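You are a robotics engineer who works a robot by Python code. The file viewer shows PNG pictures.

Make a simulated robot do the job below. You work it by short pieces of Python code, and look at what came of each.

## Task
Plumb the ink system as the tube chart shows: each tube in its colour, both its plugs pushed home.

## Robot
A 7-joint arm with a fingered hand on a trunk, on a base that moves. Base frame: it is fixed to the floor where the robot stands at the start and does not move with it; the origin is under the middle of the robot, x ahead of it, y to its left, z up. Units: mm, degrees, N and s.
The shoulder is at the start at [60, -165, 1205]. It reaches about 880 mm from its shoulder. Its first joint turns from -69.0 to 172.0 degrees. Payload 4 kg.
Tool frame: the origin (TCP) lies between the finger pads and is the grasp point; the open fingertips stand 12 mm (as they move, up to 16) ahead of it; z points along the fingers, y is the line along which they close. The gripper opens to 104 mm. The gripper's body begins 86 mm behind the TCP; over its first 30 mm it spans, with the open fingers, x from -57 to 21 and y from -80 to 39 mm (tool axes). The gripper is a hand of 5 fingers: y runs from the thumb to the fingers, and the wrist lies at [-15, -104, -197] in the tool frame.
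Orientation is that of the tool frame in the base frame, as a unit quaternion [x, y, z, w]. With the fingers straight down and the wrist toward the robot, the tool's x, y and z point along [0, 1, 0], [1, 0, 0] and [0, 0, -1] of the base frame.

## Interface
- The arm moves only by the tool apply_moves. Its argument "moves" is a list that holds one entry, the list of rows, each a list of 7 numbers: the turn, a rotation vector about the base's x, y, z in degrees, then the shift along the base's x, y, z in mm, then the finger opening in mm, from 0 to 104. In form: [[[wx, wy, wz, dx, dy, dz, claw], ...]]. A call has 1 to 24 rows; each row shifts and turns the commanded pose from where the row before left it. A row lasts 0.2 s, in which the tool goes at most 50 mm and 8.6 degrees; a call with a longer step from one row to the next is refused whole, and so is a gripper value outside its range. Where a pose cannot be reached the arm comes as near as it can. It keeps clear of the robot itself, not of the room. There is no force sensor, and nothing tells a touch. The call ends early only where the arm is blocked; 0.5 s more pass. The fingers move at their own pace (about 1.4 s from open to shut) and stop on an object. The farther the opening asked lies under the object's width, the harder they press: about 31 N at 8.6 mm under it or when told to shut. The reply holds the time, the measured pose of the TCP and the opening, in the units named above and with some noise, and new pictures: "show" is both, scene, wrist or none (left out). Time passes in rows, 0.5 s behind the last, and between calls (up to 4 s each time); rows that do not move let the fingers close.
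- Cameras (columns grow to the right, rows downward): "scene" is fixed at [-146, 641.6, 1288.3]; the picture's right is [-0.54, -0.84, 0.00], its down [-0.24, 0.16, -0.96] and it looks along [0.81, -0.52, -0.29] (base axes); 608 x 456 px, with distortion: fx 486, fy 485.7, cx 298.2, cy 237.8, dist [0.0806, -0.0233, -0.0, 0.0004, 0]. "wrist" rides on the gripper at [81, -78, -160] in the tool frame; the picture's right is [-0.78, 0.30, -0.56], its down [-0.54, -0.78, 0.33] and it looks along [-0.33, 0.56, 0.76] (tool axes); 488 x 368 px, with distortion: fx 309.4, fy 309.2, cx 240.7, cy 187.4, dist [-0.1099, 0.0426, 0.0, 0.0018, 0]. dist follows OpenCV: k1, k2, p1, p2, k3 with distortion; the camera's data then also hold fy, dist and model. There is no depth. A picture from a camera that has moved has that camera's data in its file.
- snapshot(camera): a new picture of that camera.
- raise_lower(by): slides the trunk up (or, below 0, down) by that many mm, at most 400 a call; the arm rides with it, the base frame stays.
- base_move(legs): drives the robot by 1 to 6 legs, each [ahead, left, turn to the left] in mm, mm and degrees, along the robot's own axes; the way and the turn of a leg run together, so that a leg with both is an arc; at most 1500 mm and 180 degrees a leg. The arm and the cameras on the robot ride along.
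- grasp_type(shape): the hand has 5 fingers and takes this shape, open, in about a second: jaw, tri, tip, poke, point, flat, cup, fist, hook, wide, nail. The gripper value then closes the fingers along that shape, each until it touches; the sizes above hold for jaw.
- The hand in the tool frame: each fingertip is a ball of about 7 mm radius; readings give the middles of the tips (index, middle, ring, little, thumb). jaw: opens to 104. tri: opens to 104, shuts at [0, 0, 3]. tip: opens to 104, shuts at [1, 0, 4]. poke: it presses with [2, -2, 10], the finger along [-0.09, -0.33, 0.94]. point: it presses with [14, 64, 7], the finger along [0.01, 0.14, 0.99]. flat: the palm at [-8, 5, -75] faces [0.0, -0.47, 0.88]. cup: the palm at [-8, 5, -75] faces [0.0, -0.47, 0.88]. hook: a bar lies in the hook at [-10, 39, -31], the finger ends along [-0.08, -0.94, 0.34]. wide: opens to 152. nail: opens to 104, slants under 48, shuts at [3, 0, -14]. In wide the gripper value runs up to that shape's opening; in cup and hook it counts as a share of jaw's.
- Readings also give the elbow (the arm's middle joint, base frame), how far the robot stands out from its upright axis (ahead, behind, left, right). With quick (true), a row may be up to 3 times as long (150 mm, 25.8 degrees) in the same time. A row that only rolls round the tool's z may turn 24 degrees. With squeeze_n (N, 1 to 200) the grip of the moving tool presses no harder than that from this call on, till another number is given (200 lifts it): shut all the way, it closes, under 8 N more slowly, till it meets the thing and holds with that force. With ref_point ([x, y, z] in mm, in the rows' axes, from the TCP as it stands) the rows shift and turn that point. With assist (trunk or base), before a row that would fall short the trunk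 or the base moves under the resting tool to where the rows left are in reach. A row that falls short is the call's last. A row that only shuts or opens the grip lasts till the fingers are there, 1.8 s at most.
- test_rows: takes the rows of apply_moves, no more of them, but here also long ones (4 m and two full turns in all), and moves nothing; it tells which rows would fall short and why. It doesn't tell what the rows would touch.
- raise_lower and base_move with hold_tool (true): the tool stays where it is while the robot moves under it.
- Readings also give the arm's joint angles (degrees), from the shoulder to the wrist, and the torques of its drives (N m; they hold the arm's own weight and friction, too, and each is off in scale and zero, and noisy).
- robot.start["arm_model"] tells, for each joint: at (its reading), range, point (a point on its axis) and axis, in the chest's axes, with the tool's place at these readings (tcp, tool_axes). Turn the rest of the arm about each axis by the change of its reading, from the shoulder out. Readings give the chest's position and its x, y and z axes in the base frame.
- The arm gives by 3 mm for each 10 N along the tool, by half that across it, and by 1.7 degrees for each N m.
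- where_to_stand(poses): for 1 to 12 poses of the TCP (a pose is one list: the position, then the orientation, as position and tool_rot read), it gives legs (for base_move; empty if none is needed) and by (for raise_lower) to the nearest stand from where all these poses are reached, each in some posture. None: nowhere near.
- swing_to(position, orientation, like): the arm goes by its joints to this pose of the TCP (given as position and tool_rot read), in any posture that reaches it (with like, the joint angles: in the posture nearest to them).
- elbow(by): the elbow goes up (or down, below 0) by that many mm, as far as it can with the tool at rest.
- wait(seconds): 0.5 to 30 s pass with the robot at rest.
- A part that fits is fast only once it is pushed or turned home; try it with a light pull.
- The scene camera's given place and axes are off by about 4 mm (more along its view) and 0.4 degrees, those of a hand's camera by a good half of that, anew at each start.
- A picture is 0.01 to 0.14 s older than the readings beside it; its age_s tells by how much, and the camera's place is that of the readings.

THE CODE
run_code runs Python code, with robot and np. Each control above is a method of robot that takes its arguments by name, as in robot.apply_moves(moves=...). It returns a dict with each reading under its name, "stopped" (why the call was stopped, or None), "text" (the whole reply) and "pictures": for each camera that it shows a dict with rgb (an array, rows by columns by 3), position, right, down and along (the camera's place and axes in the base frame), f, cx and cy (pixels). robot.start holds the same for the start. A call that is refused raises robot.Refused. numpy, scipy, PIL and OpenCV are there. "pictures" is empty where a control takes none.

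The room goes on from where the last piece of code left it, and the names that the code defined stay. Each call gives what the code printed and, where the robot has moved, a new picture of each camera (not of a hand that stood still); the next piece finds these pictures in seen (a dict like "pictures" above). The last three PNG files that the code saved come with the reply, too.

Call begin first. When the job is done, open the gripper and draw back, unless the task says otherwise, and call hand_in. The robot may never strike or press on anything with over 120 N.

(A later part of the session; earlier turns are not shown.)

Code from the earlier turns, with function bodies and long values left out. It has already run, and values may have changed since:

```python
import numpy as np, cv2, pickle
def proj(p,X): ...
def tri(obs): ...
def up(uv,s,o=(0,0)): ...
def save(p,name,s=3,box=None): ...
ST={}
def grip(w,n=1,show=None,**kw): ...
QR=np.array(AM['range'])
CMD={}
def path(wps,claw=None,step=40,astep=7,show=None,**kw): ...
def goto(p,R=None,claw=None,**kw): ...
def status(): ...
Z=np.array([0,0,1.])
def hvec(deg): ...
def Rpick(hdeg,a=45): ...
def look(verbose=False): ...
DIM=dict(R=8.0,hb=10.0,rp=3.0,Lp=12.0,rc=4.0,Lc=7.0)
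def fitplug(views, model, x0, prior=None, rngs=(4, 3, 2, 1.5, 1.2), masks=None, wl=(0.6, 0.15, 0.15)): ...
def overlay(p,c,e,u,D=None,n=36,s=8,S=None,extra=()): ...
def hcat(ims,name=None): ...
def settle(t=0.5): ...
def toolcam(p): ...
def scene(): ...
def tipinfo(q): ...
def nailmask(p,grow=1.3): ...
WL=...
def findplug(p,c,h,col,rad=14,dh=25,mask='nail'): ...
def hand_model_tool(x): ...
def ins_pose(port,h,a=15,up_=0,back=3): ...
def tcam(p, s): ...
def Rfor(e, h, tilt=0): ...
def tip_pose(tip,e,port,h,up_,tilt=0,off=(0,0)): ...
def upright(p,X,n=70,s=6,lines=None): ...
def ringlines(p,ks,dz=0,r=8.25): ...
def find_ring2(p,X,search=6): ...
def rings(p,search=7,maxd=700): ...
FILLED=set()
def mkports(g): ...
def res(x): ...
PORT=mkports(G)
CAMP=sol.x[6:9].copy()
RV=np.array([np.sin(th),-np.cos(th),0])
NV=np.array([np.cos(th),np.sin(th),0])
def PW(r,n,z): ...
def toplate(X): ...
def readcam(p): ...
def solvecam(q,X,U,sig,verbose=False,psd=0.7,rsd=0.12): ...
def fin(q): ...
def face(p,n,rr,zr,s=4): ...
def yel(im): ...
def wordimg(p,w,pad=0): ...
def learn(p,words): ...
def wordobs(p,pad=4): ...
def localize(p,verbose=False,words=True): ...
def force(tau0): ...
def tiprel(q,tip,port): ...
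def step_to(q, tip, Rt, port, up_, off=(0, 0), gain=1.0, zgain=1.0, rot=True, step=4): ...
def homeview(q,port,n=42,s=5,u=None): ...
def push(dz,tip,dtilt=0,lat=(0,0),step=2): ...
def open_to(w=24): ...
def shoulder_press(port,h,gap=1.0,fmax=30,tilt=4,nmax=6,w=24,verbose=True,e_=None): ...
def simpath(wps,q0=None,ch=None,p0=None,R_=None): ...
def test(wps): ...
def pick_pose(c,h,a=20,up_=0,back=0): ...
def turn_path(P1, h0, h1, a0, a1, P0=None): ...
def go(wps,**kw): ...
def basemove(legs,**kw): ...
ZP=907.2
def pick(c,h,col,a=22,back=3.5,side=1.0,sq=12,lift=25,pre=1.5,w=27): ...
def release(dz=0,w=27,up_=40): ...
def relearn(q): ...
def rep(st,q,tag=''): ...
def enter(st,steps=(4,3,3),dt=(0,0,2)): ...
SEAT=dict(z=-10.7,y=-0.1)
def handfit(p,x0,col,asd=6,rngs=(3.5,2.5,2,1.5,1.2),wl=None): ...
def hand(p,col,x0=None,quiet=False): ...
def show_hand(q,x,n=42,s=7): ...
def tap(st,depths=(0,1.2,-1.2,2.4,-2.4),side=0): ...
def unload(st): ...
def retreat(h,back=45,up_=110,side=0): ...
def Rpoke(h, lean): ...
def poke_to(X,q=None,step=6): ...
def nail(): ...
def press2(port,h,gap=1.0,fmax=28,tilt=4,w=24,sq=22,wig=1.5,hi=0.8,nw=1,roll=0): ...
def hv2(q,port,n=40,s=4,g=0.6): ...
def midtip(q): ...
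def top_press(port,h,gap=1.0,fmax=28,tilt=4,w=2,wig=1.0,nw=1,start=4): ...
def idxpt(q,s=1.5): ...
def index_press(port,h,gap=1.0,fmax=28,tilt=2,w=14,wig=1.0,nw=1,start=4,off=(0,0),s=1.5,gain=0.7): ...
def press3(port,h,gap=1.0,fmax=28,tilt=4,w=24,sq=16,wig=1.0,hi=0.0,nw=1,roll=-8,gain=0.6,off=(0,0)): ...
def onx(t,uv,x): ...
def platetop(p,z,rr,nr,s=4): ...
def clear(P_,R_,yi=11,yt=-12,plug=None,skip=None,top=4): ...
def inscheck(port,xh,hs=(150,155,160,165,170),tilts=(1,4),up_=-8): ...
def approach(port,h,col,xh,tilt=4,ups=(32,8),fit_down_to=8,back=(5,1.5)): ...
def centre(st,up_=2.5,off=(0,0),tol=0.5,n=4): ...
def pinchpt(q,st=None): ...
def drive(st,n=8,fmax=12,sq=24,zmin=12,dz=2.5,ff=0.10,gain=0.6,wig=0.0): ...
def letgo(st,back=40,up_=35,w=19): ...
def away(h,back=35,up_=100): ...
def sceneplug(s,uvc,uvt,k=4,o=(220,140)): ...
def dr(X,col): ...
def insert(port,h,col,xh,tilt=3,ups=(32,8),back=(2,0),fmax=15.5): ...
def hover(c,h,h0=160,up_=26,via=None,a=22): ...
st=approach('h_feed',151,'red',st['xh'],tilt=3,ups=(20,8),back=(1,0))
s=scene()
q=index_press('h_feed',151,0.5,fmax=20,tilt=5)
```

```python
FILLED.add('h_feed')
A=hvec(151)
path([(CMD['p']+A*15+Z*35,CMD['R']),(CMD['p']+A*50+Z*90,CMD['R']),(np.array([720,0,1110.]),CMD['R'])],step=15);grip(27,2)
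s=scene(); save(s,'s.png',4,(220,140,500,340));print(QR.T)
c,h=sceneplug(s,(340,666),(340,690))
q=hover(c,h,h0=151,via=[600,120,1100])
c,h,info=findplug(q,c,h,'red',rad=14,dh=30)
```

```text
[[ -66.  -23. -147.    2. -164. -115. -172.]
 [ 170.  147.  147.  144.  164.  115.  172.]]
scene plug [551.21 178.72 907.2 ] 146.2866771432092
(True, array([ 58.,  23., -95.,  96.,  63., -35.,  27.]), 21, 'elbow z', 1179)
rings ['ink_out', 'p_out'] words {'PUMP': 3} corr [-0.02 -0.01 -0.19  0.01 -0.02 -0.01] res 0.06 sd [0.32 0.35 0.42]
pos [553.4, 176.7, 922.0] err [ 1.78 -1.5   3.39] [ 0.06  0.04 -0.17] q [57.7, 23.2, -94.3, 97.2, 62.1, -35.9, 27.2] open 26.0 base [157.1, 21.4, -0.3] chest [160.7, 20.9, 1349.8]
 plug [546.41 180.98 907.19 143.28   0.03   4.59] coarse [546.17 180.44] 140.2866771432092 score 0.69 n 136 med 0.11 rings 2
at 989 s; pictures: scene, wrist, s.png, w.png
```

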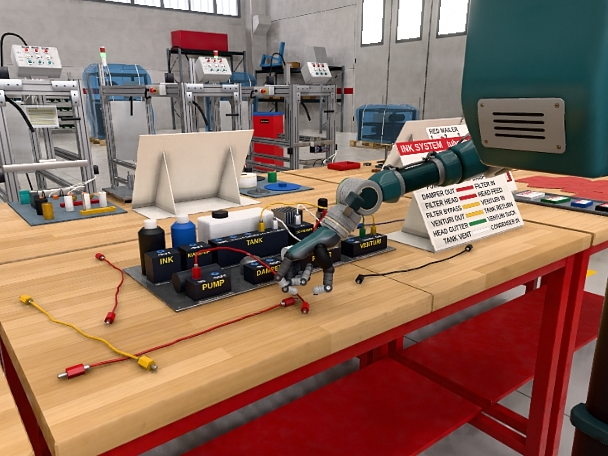

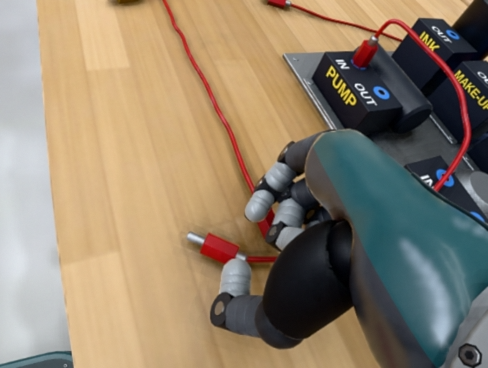

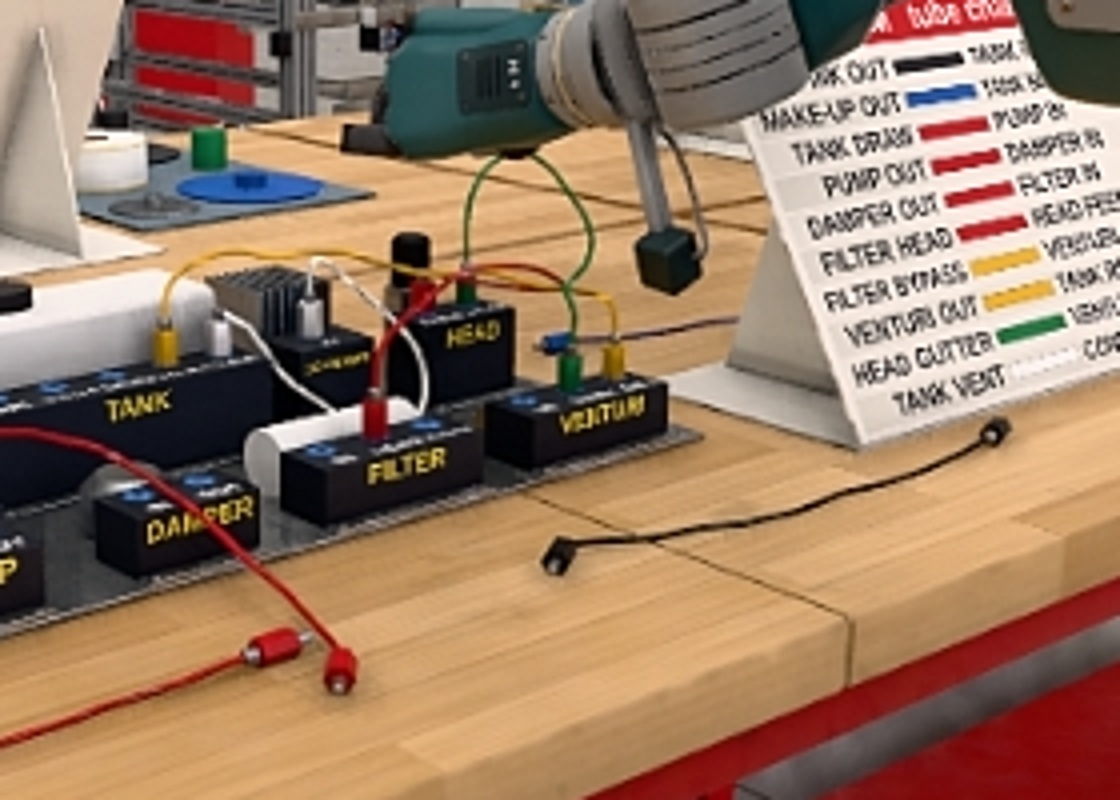

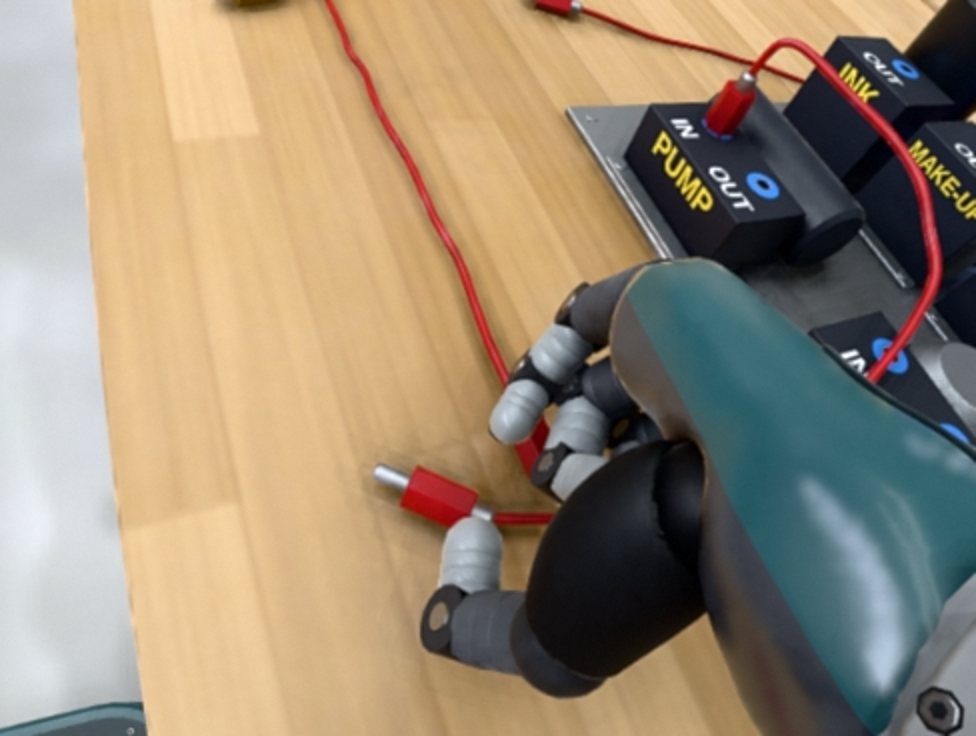

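```python
xh,ih,h=pick(c,h,'red',a=22)
assert 8<ST['opening']<14 and ih['n']>70
grip(0,2,squeeze_n=18)
e=ih['e'];hI=162;port='t_draw'
Rt=Rfor(e,hI,6);Pt=PORT[port]+hvec(hI)*45;Pt[2]=1065
wps=[(CMD['p']+Z*60,CMD['R']),(np.array([600,170,1040.]),Rpick(155,45)),(np.array([670,160,1075.]),Rt),(np.array([760,150,1085.]),Rt),(Pt,Rt)]
print(simpath(wps));print(test(wps),'cam',toplate(Pt+Rt@CAMP))
go(wps,step=25,astep=6)
q=look(True);xh,ih=hand(q,'red',xh);show_hand(q,xh).save('h.png');status()
inscheck(port,xh,hs=(157,160,163,166),tilts=(1,))
s=scene(); save(s,'s.png',4,(160,110,440,310))
```

```text
plug [546.42 180.97 907.19 143.21   0.03   4.52] coarse [546.24 180.31] 142.2771466026442 score 0.67 n 136 med 0.10 rings 2
 plug [546.26 181.14 907.15 142.6   -0.05   2.8 ] coarse [546.42 180.97] 143.21187740234157 score 0.61 n 135 med 0.15 rings 1
 down: e [-0.43 -1.09 -4.13] F [ 0.69 -0.66 11.77]
 shut: open 14.2 idx [  2.6  12.4 -16. ] thb [  2.8 -12.2 -15.9] dist 24.6
 lifted: open 11.1 idx [  3.1  11.5 -13.6] thb [  1.6 -13.7 -15.8] dist 25.3
 hand: c [ 5.56 -1.88 -9.47] ang [25.09 -0.29 19.68] s 0.966 tip [25.37 -1.99 -0.19] near [ -1.87 -10.52] ymid -1.1 n 117 med 0.08 cost 22
(True, array([  84.,   10., -111.,   84.,    8.,  -48.,   30.]), 31, 'elbow z', 1177)
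every row is in reach cam [ 188.32  -97.13 1077.17]
rings ['mu_out', 't_ink', 't_mu'] words {'TANK': 2, 'MAKEUP': 3} corr [ 0.58 -0.32  0.61 -0.12  0.09  0.02] res 0.17 sd [0.35 0.18 0.17]
 hand: c [ 5.38 -1.43 -9.63] ang [25.51  8.11  7.94] s 1.030 tip [26.22  1.86  0.31] near [ -1.76 -10.63] ymid 0.2 n 118 med 0.05 cost 13
pos [830.3, 142.1, 1066.4] err [ 0.67 -3.77  1.4 ] [ 0.51 -0.49 -0.11] q [80.6, 11.8, -107.0, 85.1, 6.7, -48.7, 26.0] open 9.6 base [157.1, 21.4, -0.3] chest [161.9, 21.3, 1351.1]
157 1 cam [193. -44. 989.] [(0.7, 'mPIP', 'tank'), (1.3, 'itip', 'tank'), (2.1, 'iDIP', 'tank'), (4.5, 'ptop', 'tank')]
160 1 cam [202. -45. 989.] [(2.0, 'itip', 'tank'), (2.3, 'mPIP', 'tank'), (3.5, 'iDIP', 'tank'), (4.5, 'ptop', 'tank')]
163 1 cam [212. -45. 989.] [(2.6, 'itip', 'tank'), (4.0, 'mPIP', 'tank'), (4.4, 'ptop', 'tank'), (4.9, 'iDIP', 'tank')]
166 1 cam [221. -44. 989.] [(3.3, 'itip', 'tank'), (4.4, 'ptop', 'tank'), (5.7, 'mPIP', 'tank'), (6.4, 'iDIP', 'tank')]
at 1004 s; pictures: scene, wrist, pick.png, h.png, s.png
```

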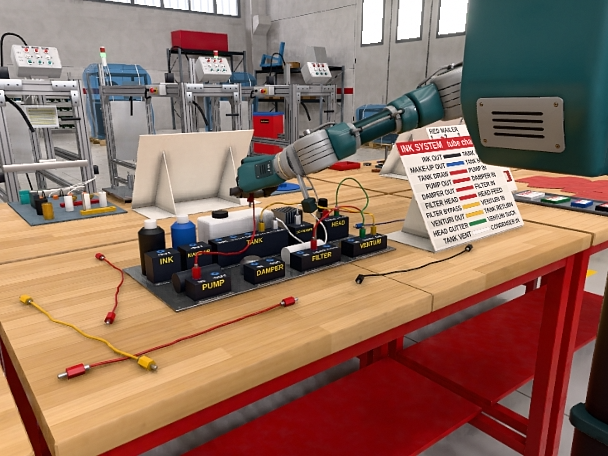

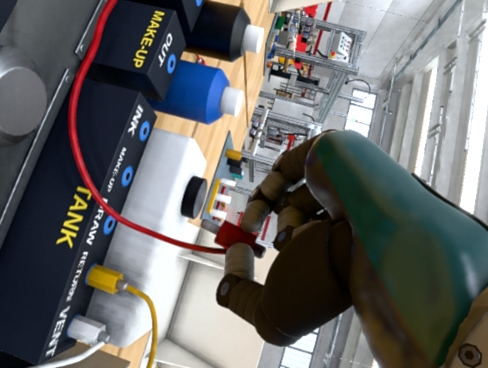

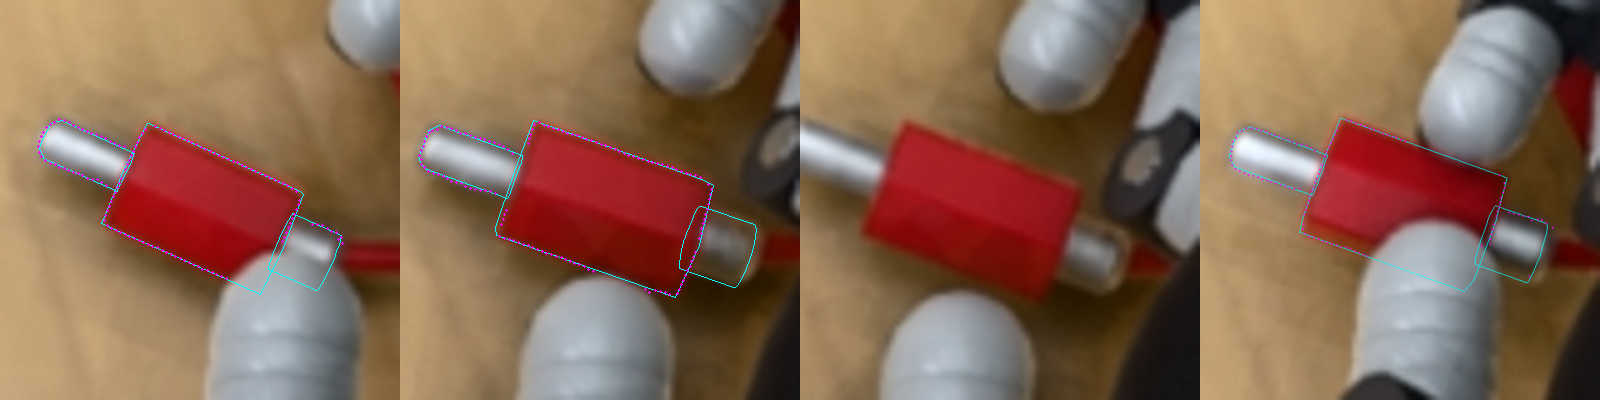

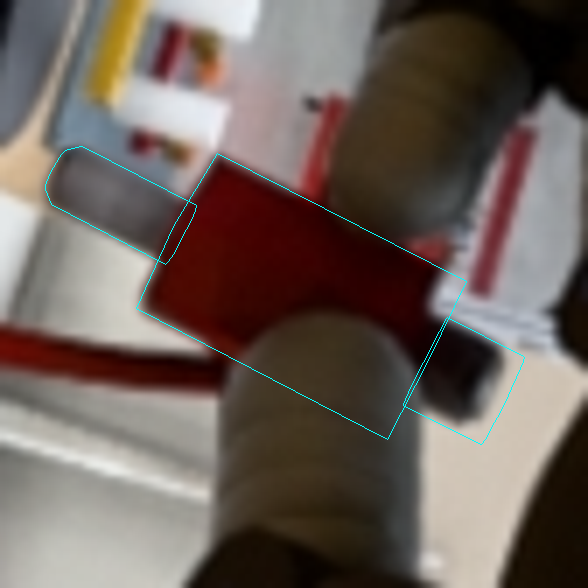

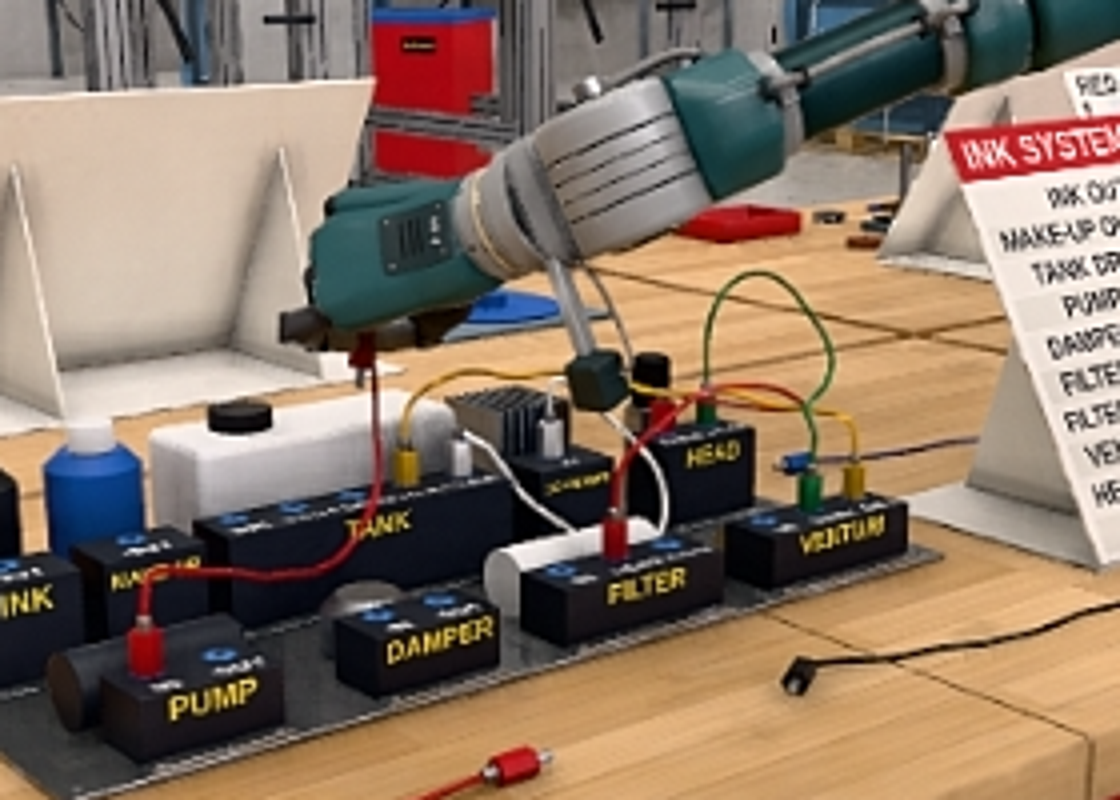

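```python
def handfit_free(p,x0,col,zsd=3,ssd=0.008):
    mid=(p['tips'][0]+p['tips'][4])/2;t_=toolcam(p)
    def model(x,i):
        c,e,u=hand_model_tool(x);return c,e,u,{k:v*x[6] for k,v in DIM.items()}
    def pr(x):
        c,e,u=hand_model_tool(x);near=c+e*(3.3-c[0])/e[0]
        return np.array([(near[1]-0.5*mid[1])/1.5,(near[2]-SEAT['z'])/zsd,(x[3]-x0[3])/10,(x[5]-x0[5])/15,(x[6]-0.985)/ssd])*0.9
    x,info=fitplug([t_],model,list(x0[:6])+[0.985],pr,(3.5,2.5,2,1.5,1.2),[nailmask(p)],WL[col])
    c,e,u=hand_model_tool(x);info.update(c=c,e=e,tip=c+e*(DIM['hb']+DIM['Lp'])*x[6],near=c+e*(3.3-c[0])/e[0])
    info['ims']=[overlay(t_,*model(x,0),n=42,s=6,S=info['S'][0])];return x,info
ims=[]
for x0 in ([7.5,-1,-9,20,5,20],[7.5,-1,-9,20,5,0],[7.5,0,-7,15,3,30]):
    x,info=handfit_free(q,x0,'red');print(x,info['tip'],info['near'],info['n'],'%.2f'%info['med'],'%.0f'%info['cost']);ims.append(info['ims'][0])
hcat(ims,'h.png');print(tipinfo(q))
uv=up((361,386),4,(160,110));X,res=tri([(q,proj(toolcam(q),ih['tip'])[0]),(s,uv)]);print('tri tip',q['TR'].T@(X-q['TP']),res)
save(s,'s.png',16,(235,185,275,225))
```

```text
[ 5.36  0.11 -6.52 21.88  6.23 15.53  0.98] [25.9   2.53  1.73] [ 3.3  -0.13 -7.35] 104 0.06 8
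[ 5.    0.6  -5.96 20.89  5.83 -5.67  0.98] [25.67  2.86  1.93] [ 3.3   0.42 -6.61] 119 0.09 18
[ 5.12  0.42 -5.92 19.85  5.25 15.88  0.98] [25.95  2.45  1.6 ] [ 3.3   0.24 -6.58] 116 0.06 13
open 9.6 idx [  2.6  12.1 -14. ] thb [  3.1 -11.7 -15. ] dist 23.8
tri tip [25.04  2.98  2.46] [0.7, 0.18]
at 1004 s; pictures: h.png, s.png
```

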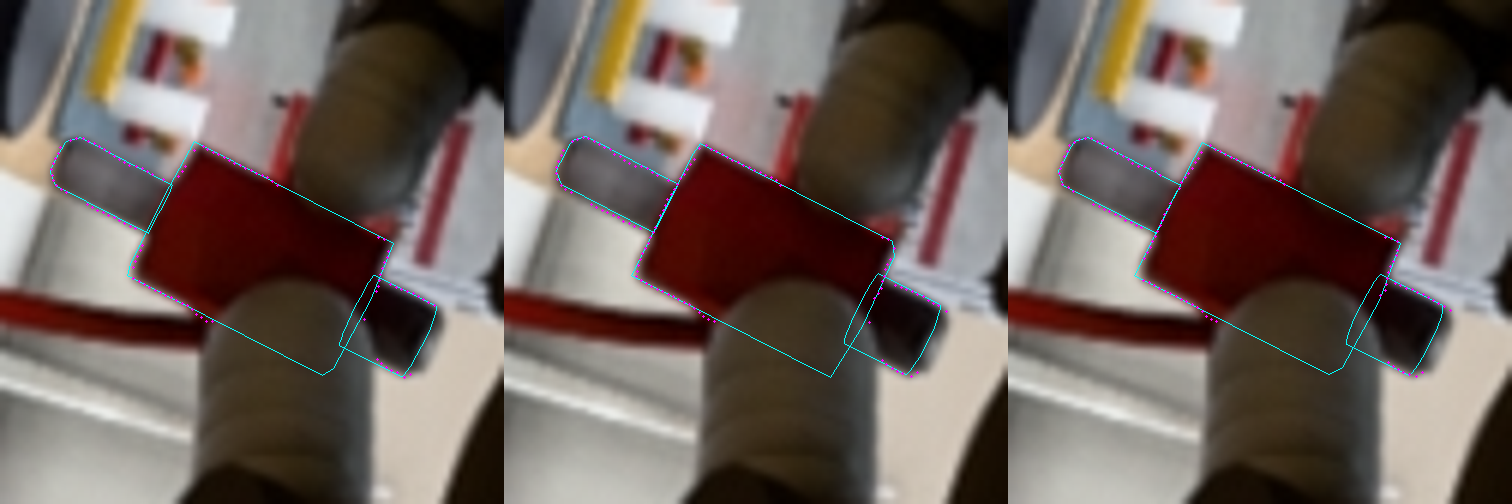

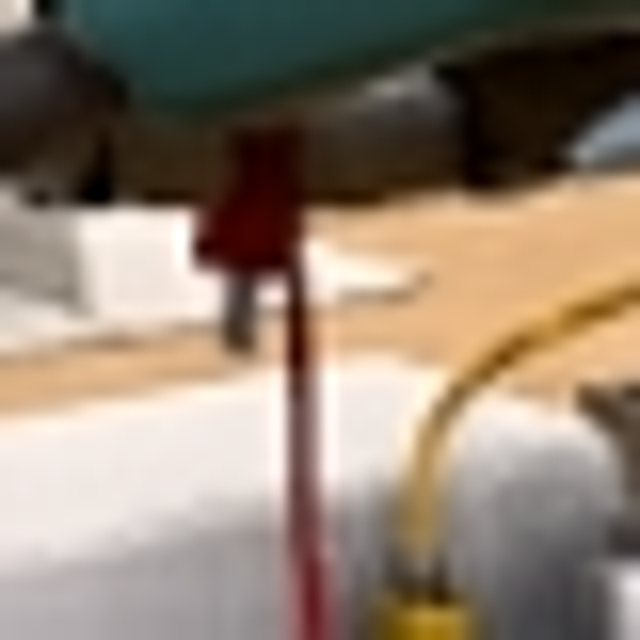

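```python
Rt=CMD['R'];cP=np.array([600,115,ZP]);hP=165
Ph,Rh=pick_pose(cP,hP,22,5,3.5)
wps=[(np.array([760,150,1085.]),Rt),(np.array([670,150,1060.]),Rt),(np.array([610,125,1010.]),Rpick(hP,45)),(Ph+Z*40,Rh)]
print(simpath(wps));go(wps,step=20,astep=5);q=look();print(tipinfo(q));save(q,'w0.png',2)
assert ST['opening']>7
d=Ph-q['TP'];goto(CMD['p']+d,step=8);q=look();print(Ph-q['TP'])
release(0,27,18);settle(0.5);q=look();save(q,'w.png',2)
c,h,info=findplug(q,cP,hP,'red',rad=18,dh=35)
```

```text
(True, array([ 66.,  25., -97.,  84., 107., -43., -26.]), 31, 'elbow z', 1218)
open 9.3 idx [  2.5  11.8 -14.2] thb [  2.6 -10.8 -15.1] dist 22.6
[-1.91  1.96 -3.07]
 plug [600.94 112.24 907.15 161.71   0.02   3.85] coarse [600.84 111.72] 158 score 0.54 n 139 med 0.12 rings 2
at 1018 s; pictures: scene, wrist, w0.png, w.png
```

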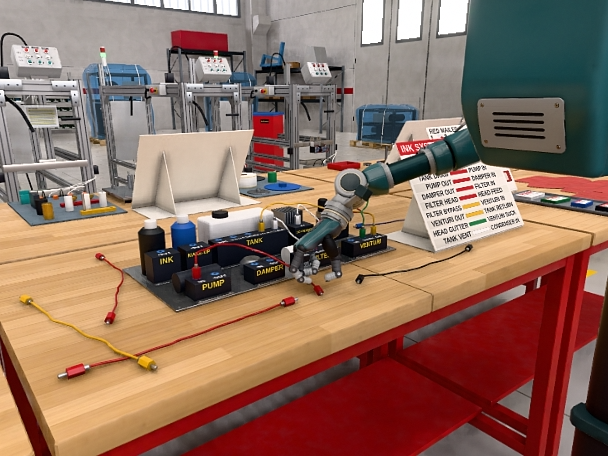

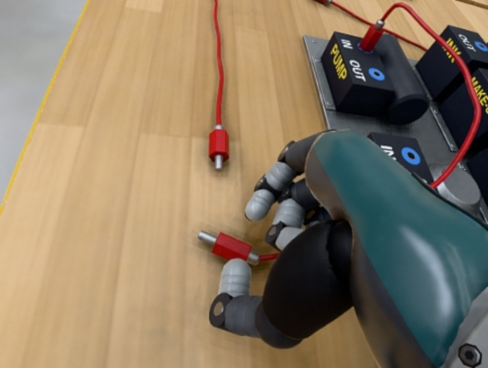

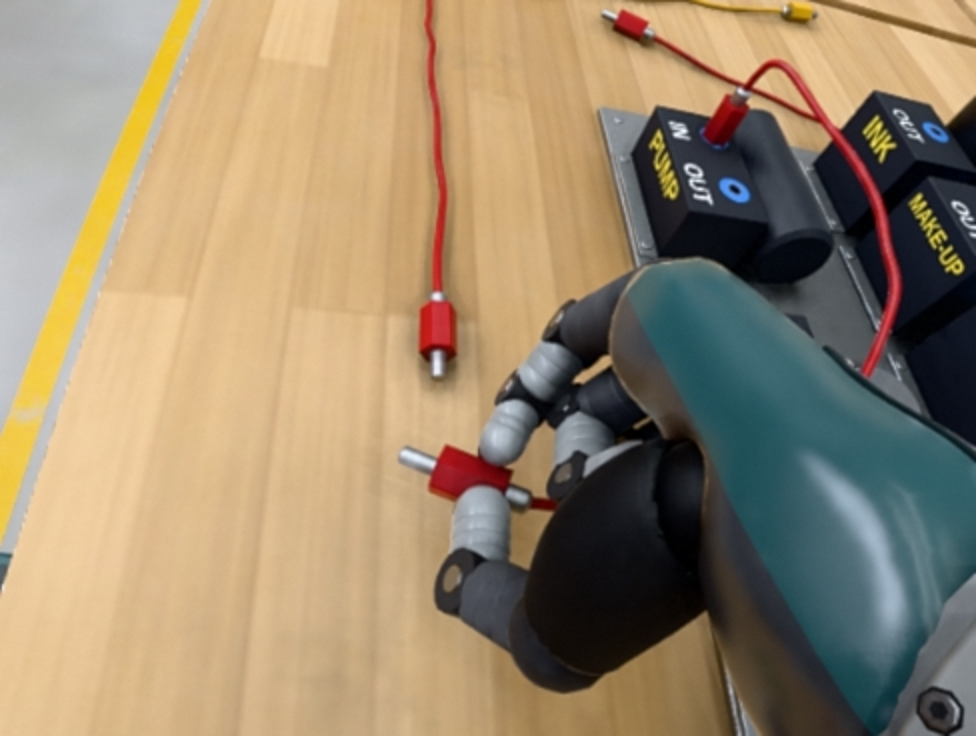

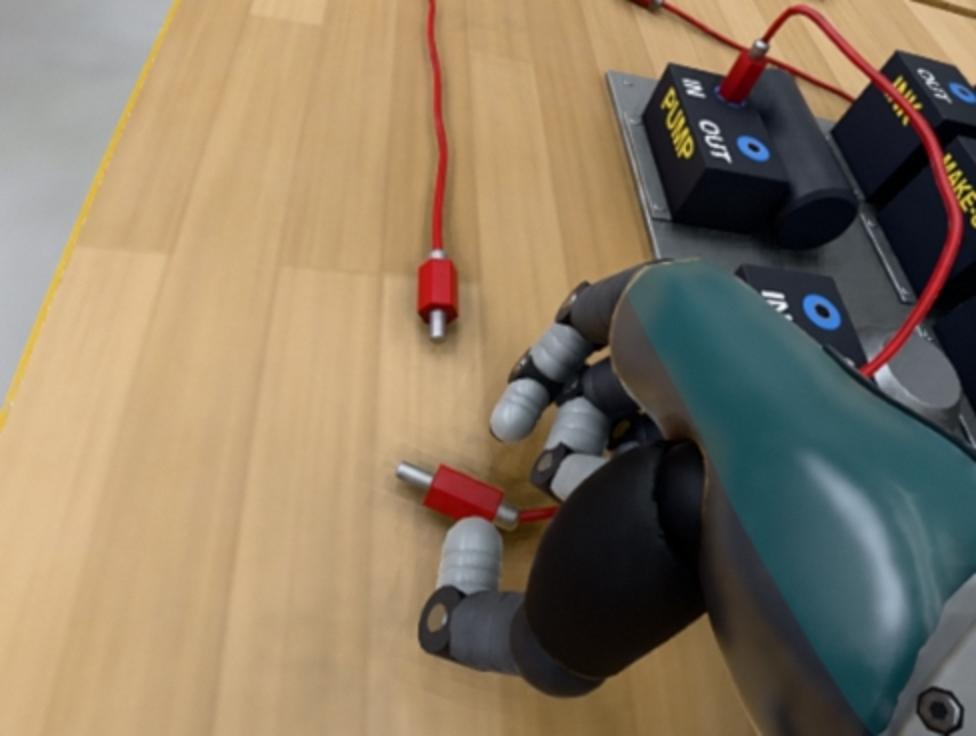

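```python
xh,ih,h=pick(c,h,'red',a=22)
q=look();x,info=handfit_free(q,xh,'red');print('free',x,info['near'],info['n'],'%.2f'%info['med'])
```

```text
plug [600.9  112.32 907.11 161.67   0.02   3.74] coarse [600.97 111.57] 156.71498235491364 score 0.53 n 138 med 0.13 rings 2
 plug [600.06 111.66 906.49 158.97   0.02   2.67] coarse [599.67 110.96] 157.6740591442031 score 0.54 n 140 med 0.08 rings 3
 down: e [-0.56 -0.24 -0.49] F [0.2  0.9  3.86]
 shut: open 12.4 idx [  2.8  12.  -14.9] thb [  3.1 -13.6 -16.3] dist 25.6
 lifted: open 10.7 idx [  3.9  11.4 -13.9] thb [  2.9 -11.6 -16.2] dist 23.1
 hand: c [ 7.02  0.35 -9.75] ang [16.21  2.3   2.38] s 0.984 tip [28.39  1.25 -3.53] near [  0.2  -10.83] ymid -0.1 n 105 med 0.09 cost 21
free [ 7.22  0.25 -9.96 16.68  2.53  2.15  0.99] [  3.3    0.07 -11.14] 109 0.12
at 1024 s; pictures: scene, wrist, pick.png
```

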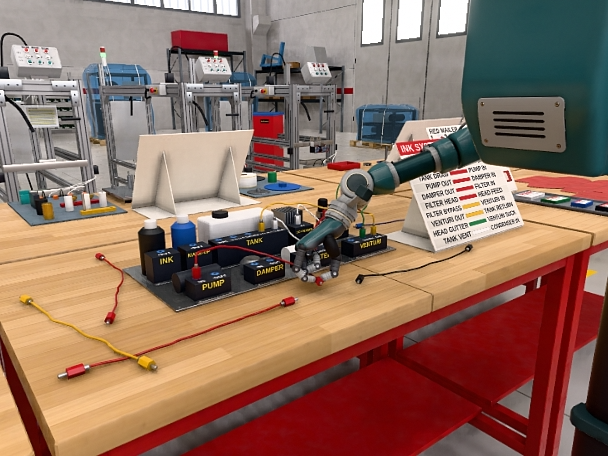

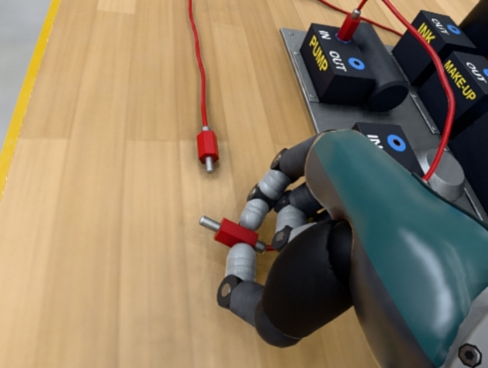

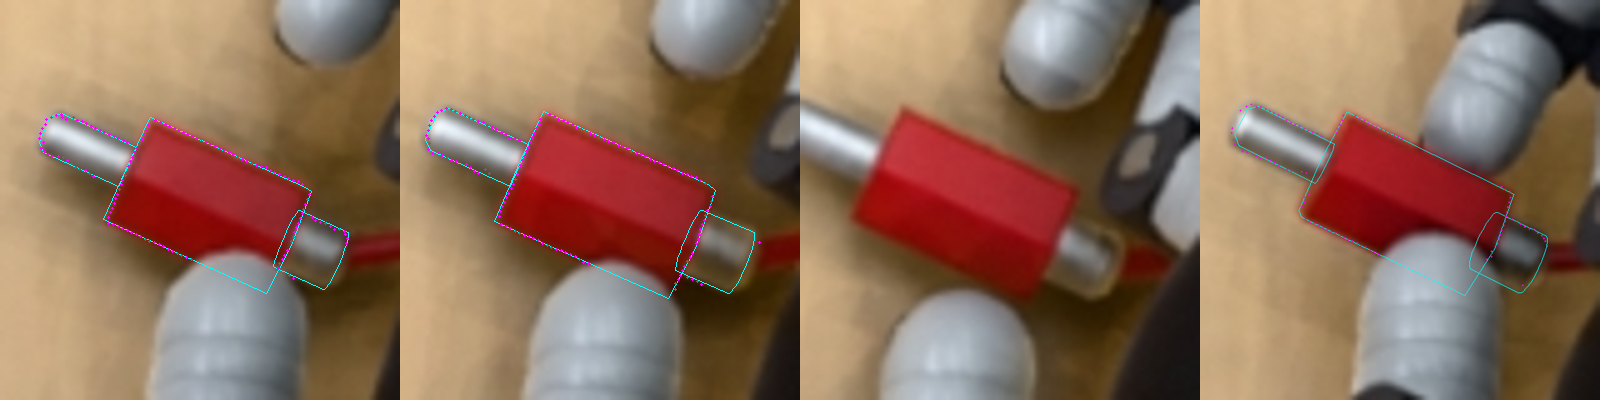

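```python
grip(0,2,squeeze_n=18)
e=ih['e'];hI=166;port='t_draw'
Rt=Rfor(e,hI,8);Pt=PORT[port]+hvec(hI)*50;Pt[2]=1045
wps=[(CMD['p']+Z*35,CMD['R']),(np.array([630,50,985.]),Rpick(160,35)),(np.array([660,35,1020.]),Rt)]
print(simpath(wps));go(wps,step=20,astep=6);q=look();save(q,'w0.png',2)
wps=[(np.array([720,100,1045.]),Rt),(np.array([790,115,1050.]),Rt),(Pt,Rt)]
print(simpath(wps));go(wps,step=20,astep=6)
q=look(True);xh,ih=hand(q,'red',xh);save(q,'w.png',2);status()
s=scene(); save(s,'s.png',5,(160,140,380,300))
```

```text
(True, array([  61.,   37., -105.,  121.,  -22.,  -64.,   19.]), 22, 'elbow z', 1206)
(True, array([ 68.,  14., -96.,  84.,  -5., -47.,  12.]), 27, 'elbow z', 1198)
rings ['t_ink', 't_mu'] words {'TANK': 2, 'MAKEUP': 3} corr [ 0.88 -0.47 -0.64 -0.07 -0.04 -0.01] res 0.11 sd [0.32 0.13 0.14]
 hand: c [ 9.4  -0.34 -9.88] ang [ 6.76 -0.61  3.15] s 1.088 tip [33.85 -0.6  -6.98] near [ -0.27 -10.6 ] ymid 0.1 n 96 med 0.11 cost 24
pos [824.1, 140.3, 1048.1] err [ 0.18 -3.77  3.1 ] [ 0.32 -0.02 -0.03] q [67.9, 14.5, -96.1, 85.3, -5.0, -47.2, 12.2] open 9.5 base [157.1, 21.4, -0.3] chest [161.3, 22.6, 1351.6]
at 1032 s; pictures: scene, wrist, w0.png, w.png, s.png
```

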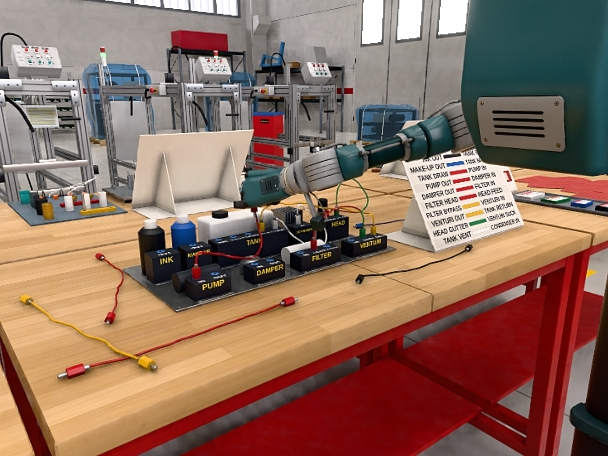

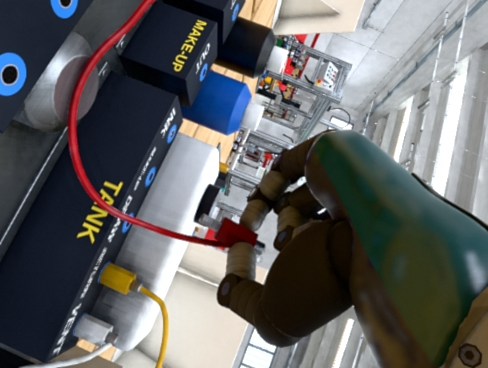

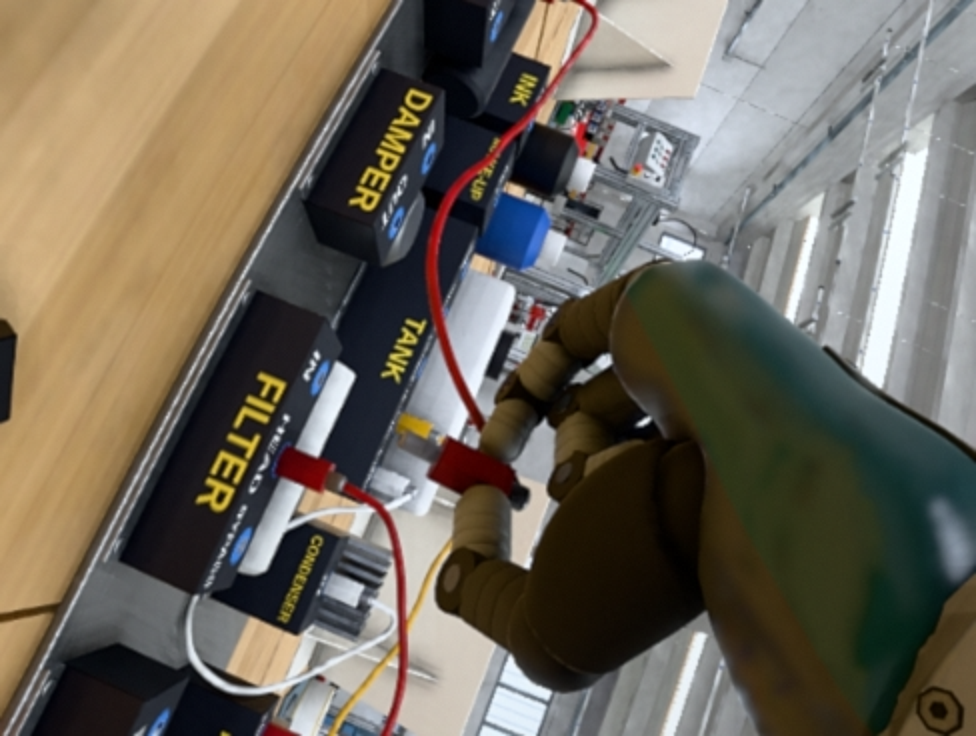

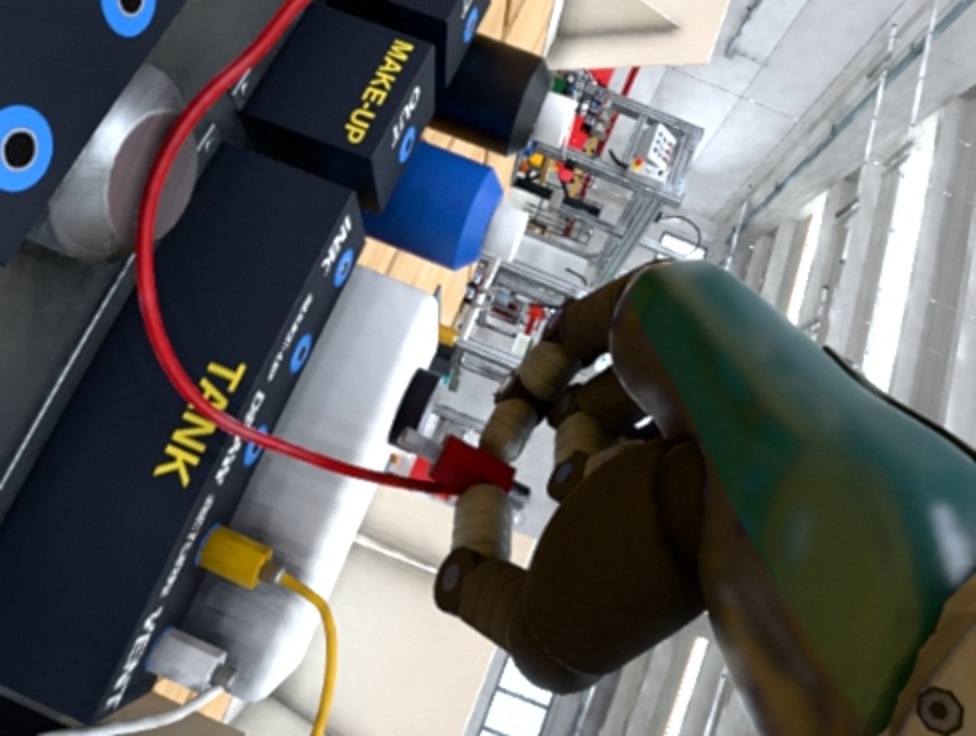

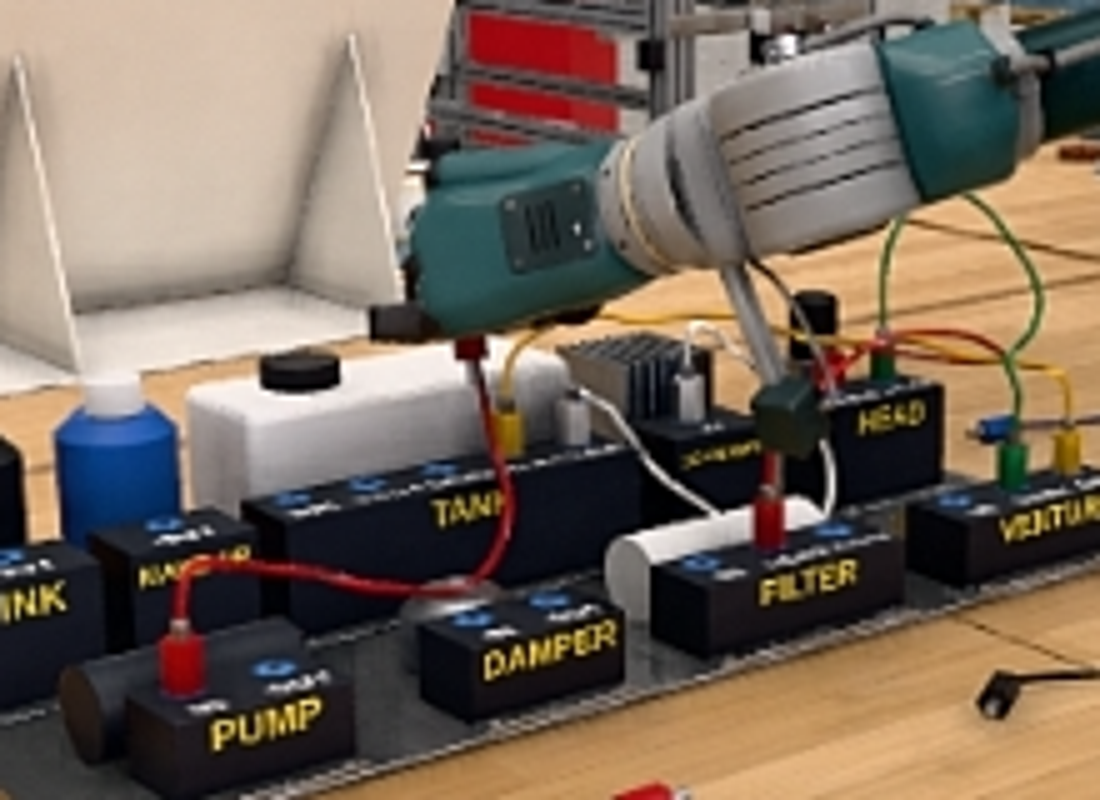

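```python
src=open('lib34.py').read().replace("if info['n']>=65 and info['med']<0.22:","if info['n']>=65 and info['med']<0.22 and abs(x2[6]-0.99)<0.035:");open('lib34.py','w').write(src);exec(src)
xh=np.array([7.1,0.2,-9.9,14,2.3,2.3,0.99])
st=approach('t_draw',165,'red',xh,tilt=2,ups=(45,30),back=(20,8))
save(st['q'],'w.png',2); s=scene(); save(s,'s.png',5,(160,140,380,300))
```

```text
hand: c [ 7.5   0.27 -9.83] ang [12.39  2.44  6.09] s 0.981 tip [29.17  1.22 -5.07] near [  0.09 -10.75] ymid 0.1 n 98 med 0.06 cost 12
 up 45 tip [ -1.72 -19.6   45.46] lean r,n [1.6 3.3] nr 1 nw 2 corr [-0.48 -1.1   1.29] cam [ 222.82  -60.48 1006.42]
 hand: c [ 7.46  0.16 -9.88] ang [11.47  1.58  8.95] s 0.974 tip [29.07  0.77 -5.5 ] near [  0.05 -10.73] ymid 0.1 n 74 med 0.05 cost 9
 up 30 tip [ 1.76 -9.05 29.33] lean r,n [-0.   3.1] nr 1 nw 2 corr [ 0.13 -0.66  0.4 ] cam [224.66 -49.43 986.27]
 clear [(2.9, 'itip', 'tank'), (3.2, 'ptop', 'tank'), (6.1, 'iDIP', 'tank'), (6.3, 'fer', 'tank')]
at 1036 s; pictures: scene, wrist, app.png, w.png, s.png
```

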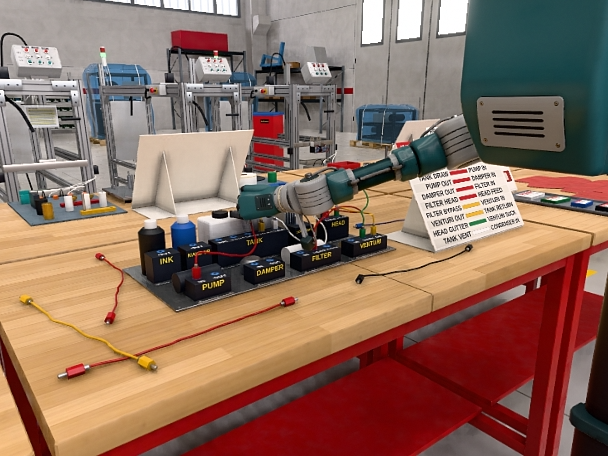

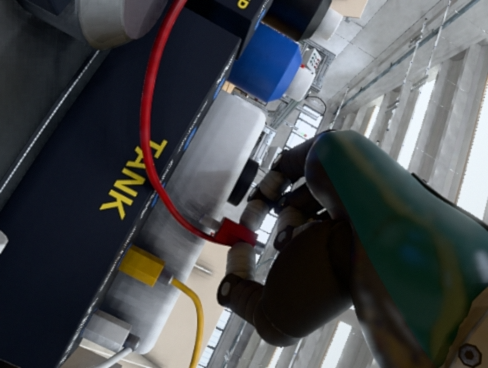

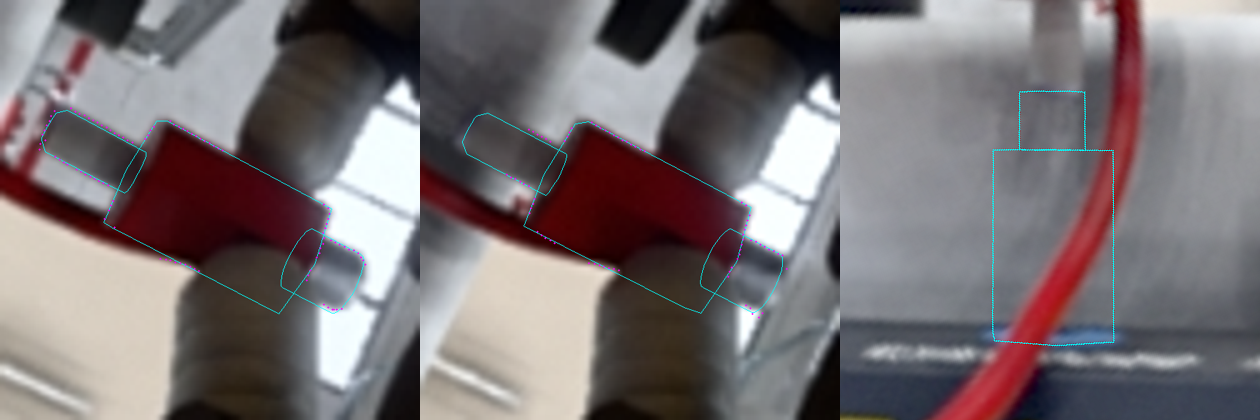

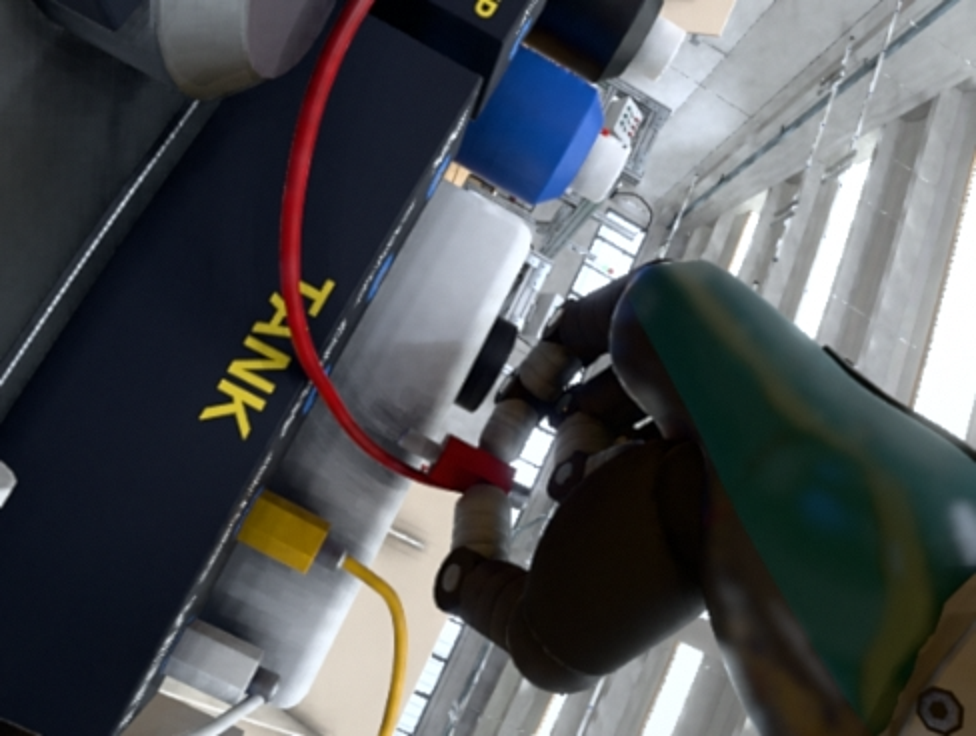

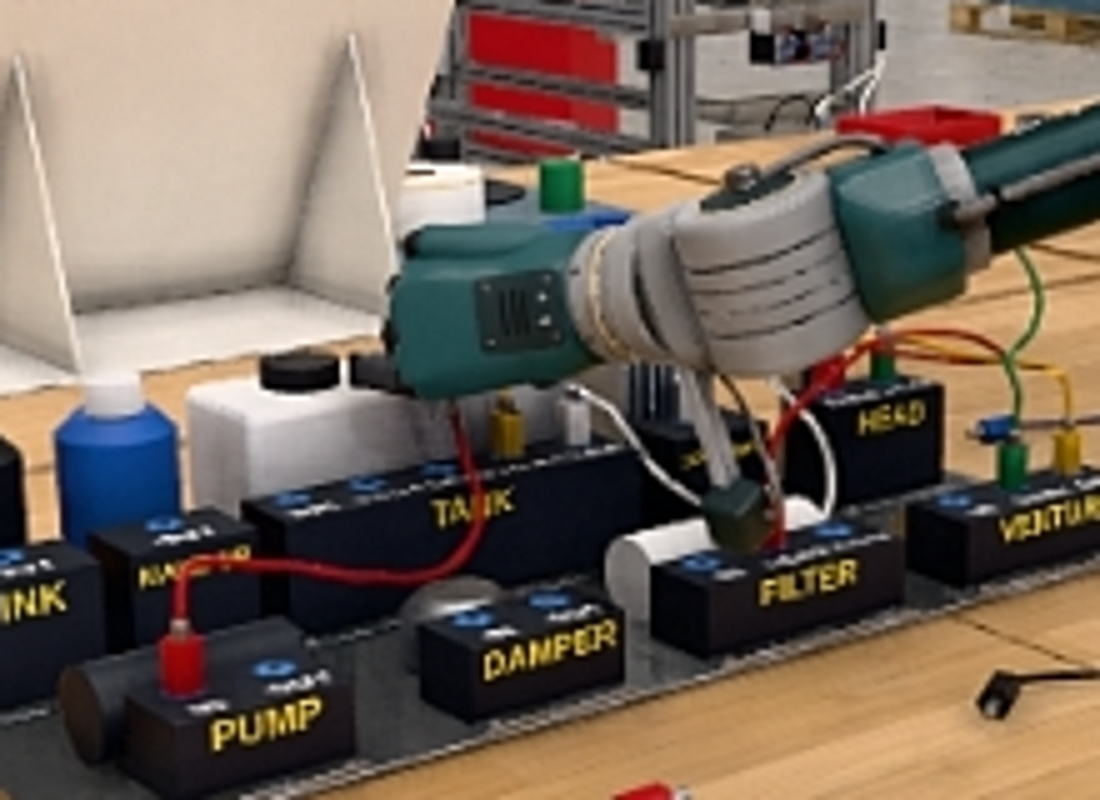

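```python
def tipto(st,r,n,z,step=4):
    q=look();d=np.array([r,n,z])-tiprel(q,st['tip'],st['port'])
    goto(CMD['p']+RV*d[0]+NV*d[1]+Z*d[2],step=step);settle(0.5);q=look();st['q']=q;print('tip',tiprel(q,st['tip'],st['port']),'nw',q['nw'],'nr',q['nr'],'cam',toplate(q['position']));return q
ims=[]
for w_ in ((11,-8,30),(11,-8,17),(10,-8,5),(0,-3,5)):
    q=tipto(st,*w_);ims.append(hv2(q,'t_draw',60,4))
hcat(ims,'app.png');save(q,'w.png',2); s=scene(); save(s,'s.png',8,(200,180,330,280))
```

```text
tip [10.54 -9.3  30.72] nw 1 nr 1 cam [233.51 -49.67 987.62]
tip [10.42 -6.88 17.62] nw 1 nr 0 cam [233.25 -47.26 974.53]
tip [ 9.67 -8.47  4.66] nw 2 nr 0 cam [232.51 -48.86 961.57]
tip [ 0.87 -4.6   4.76] nw 1 nr 0 cam [223.74 -44.98 961.67]
at 1043 s; pictures: scene, wrist, app.png, w.png, s.png
```

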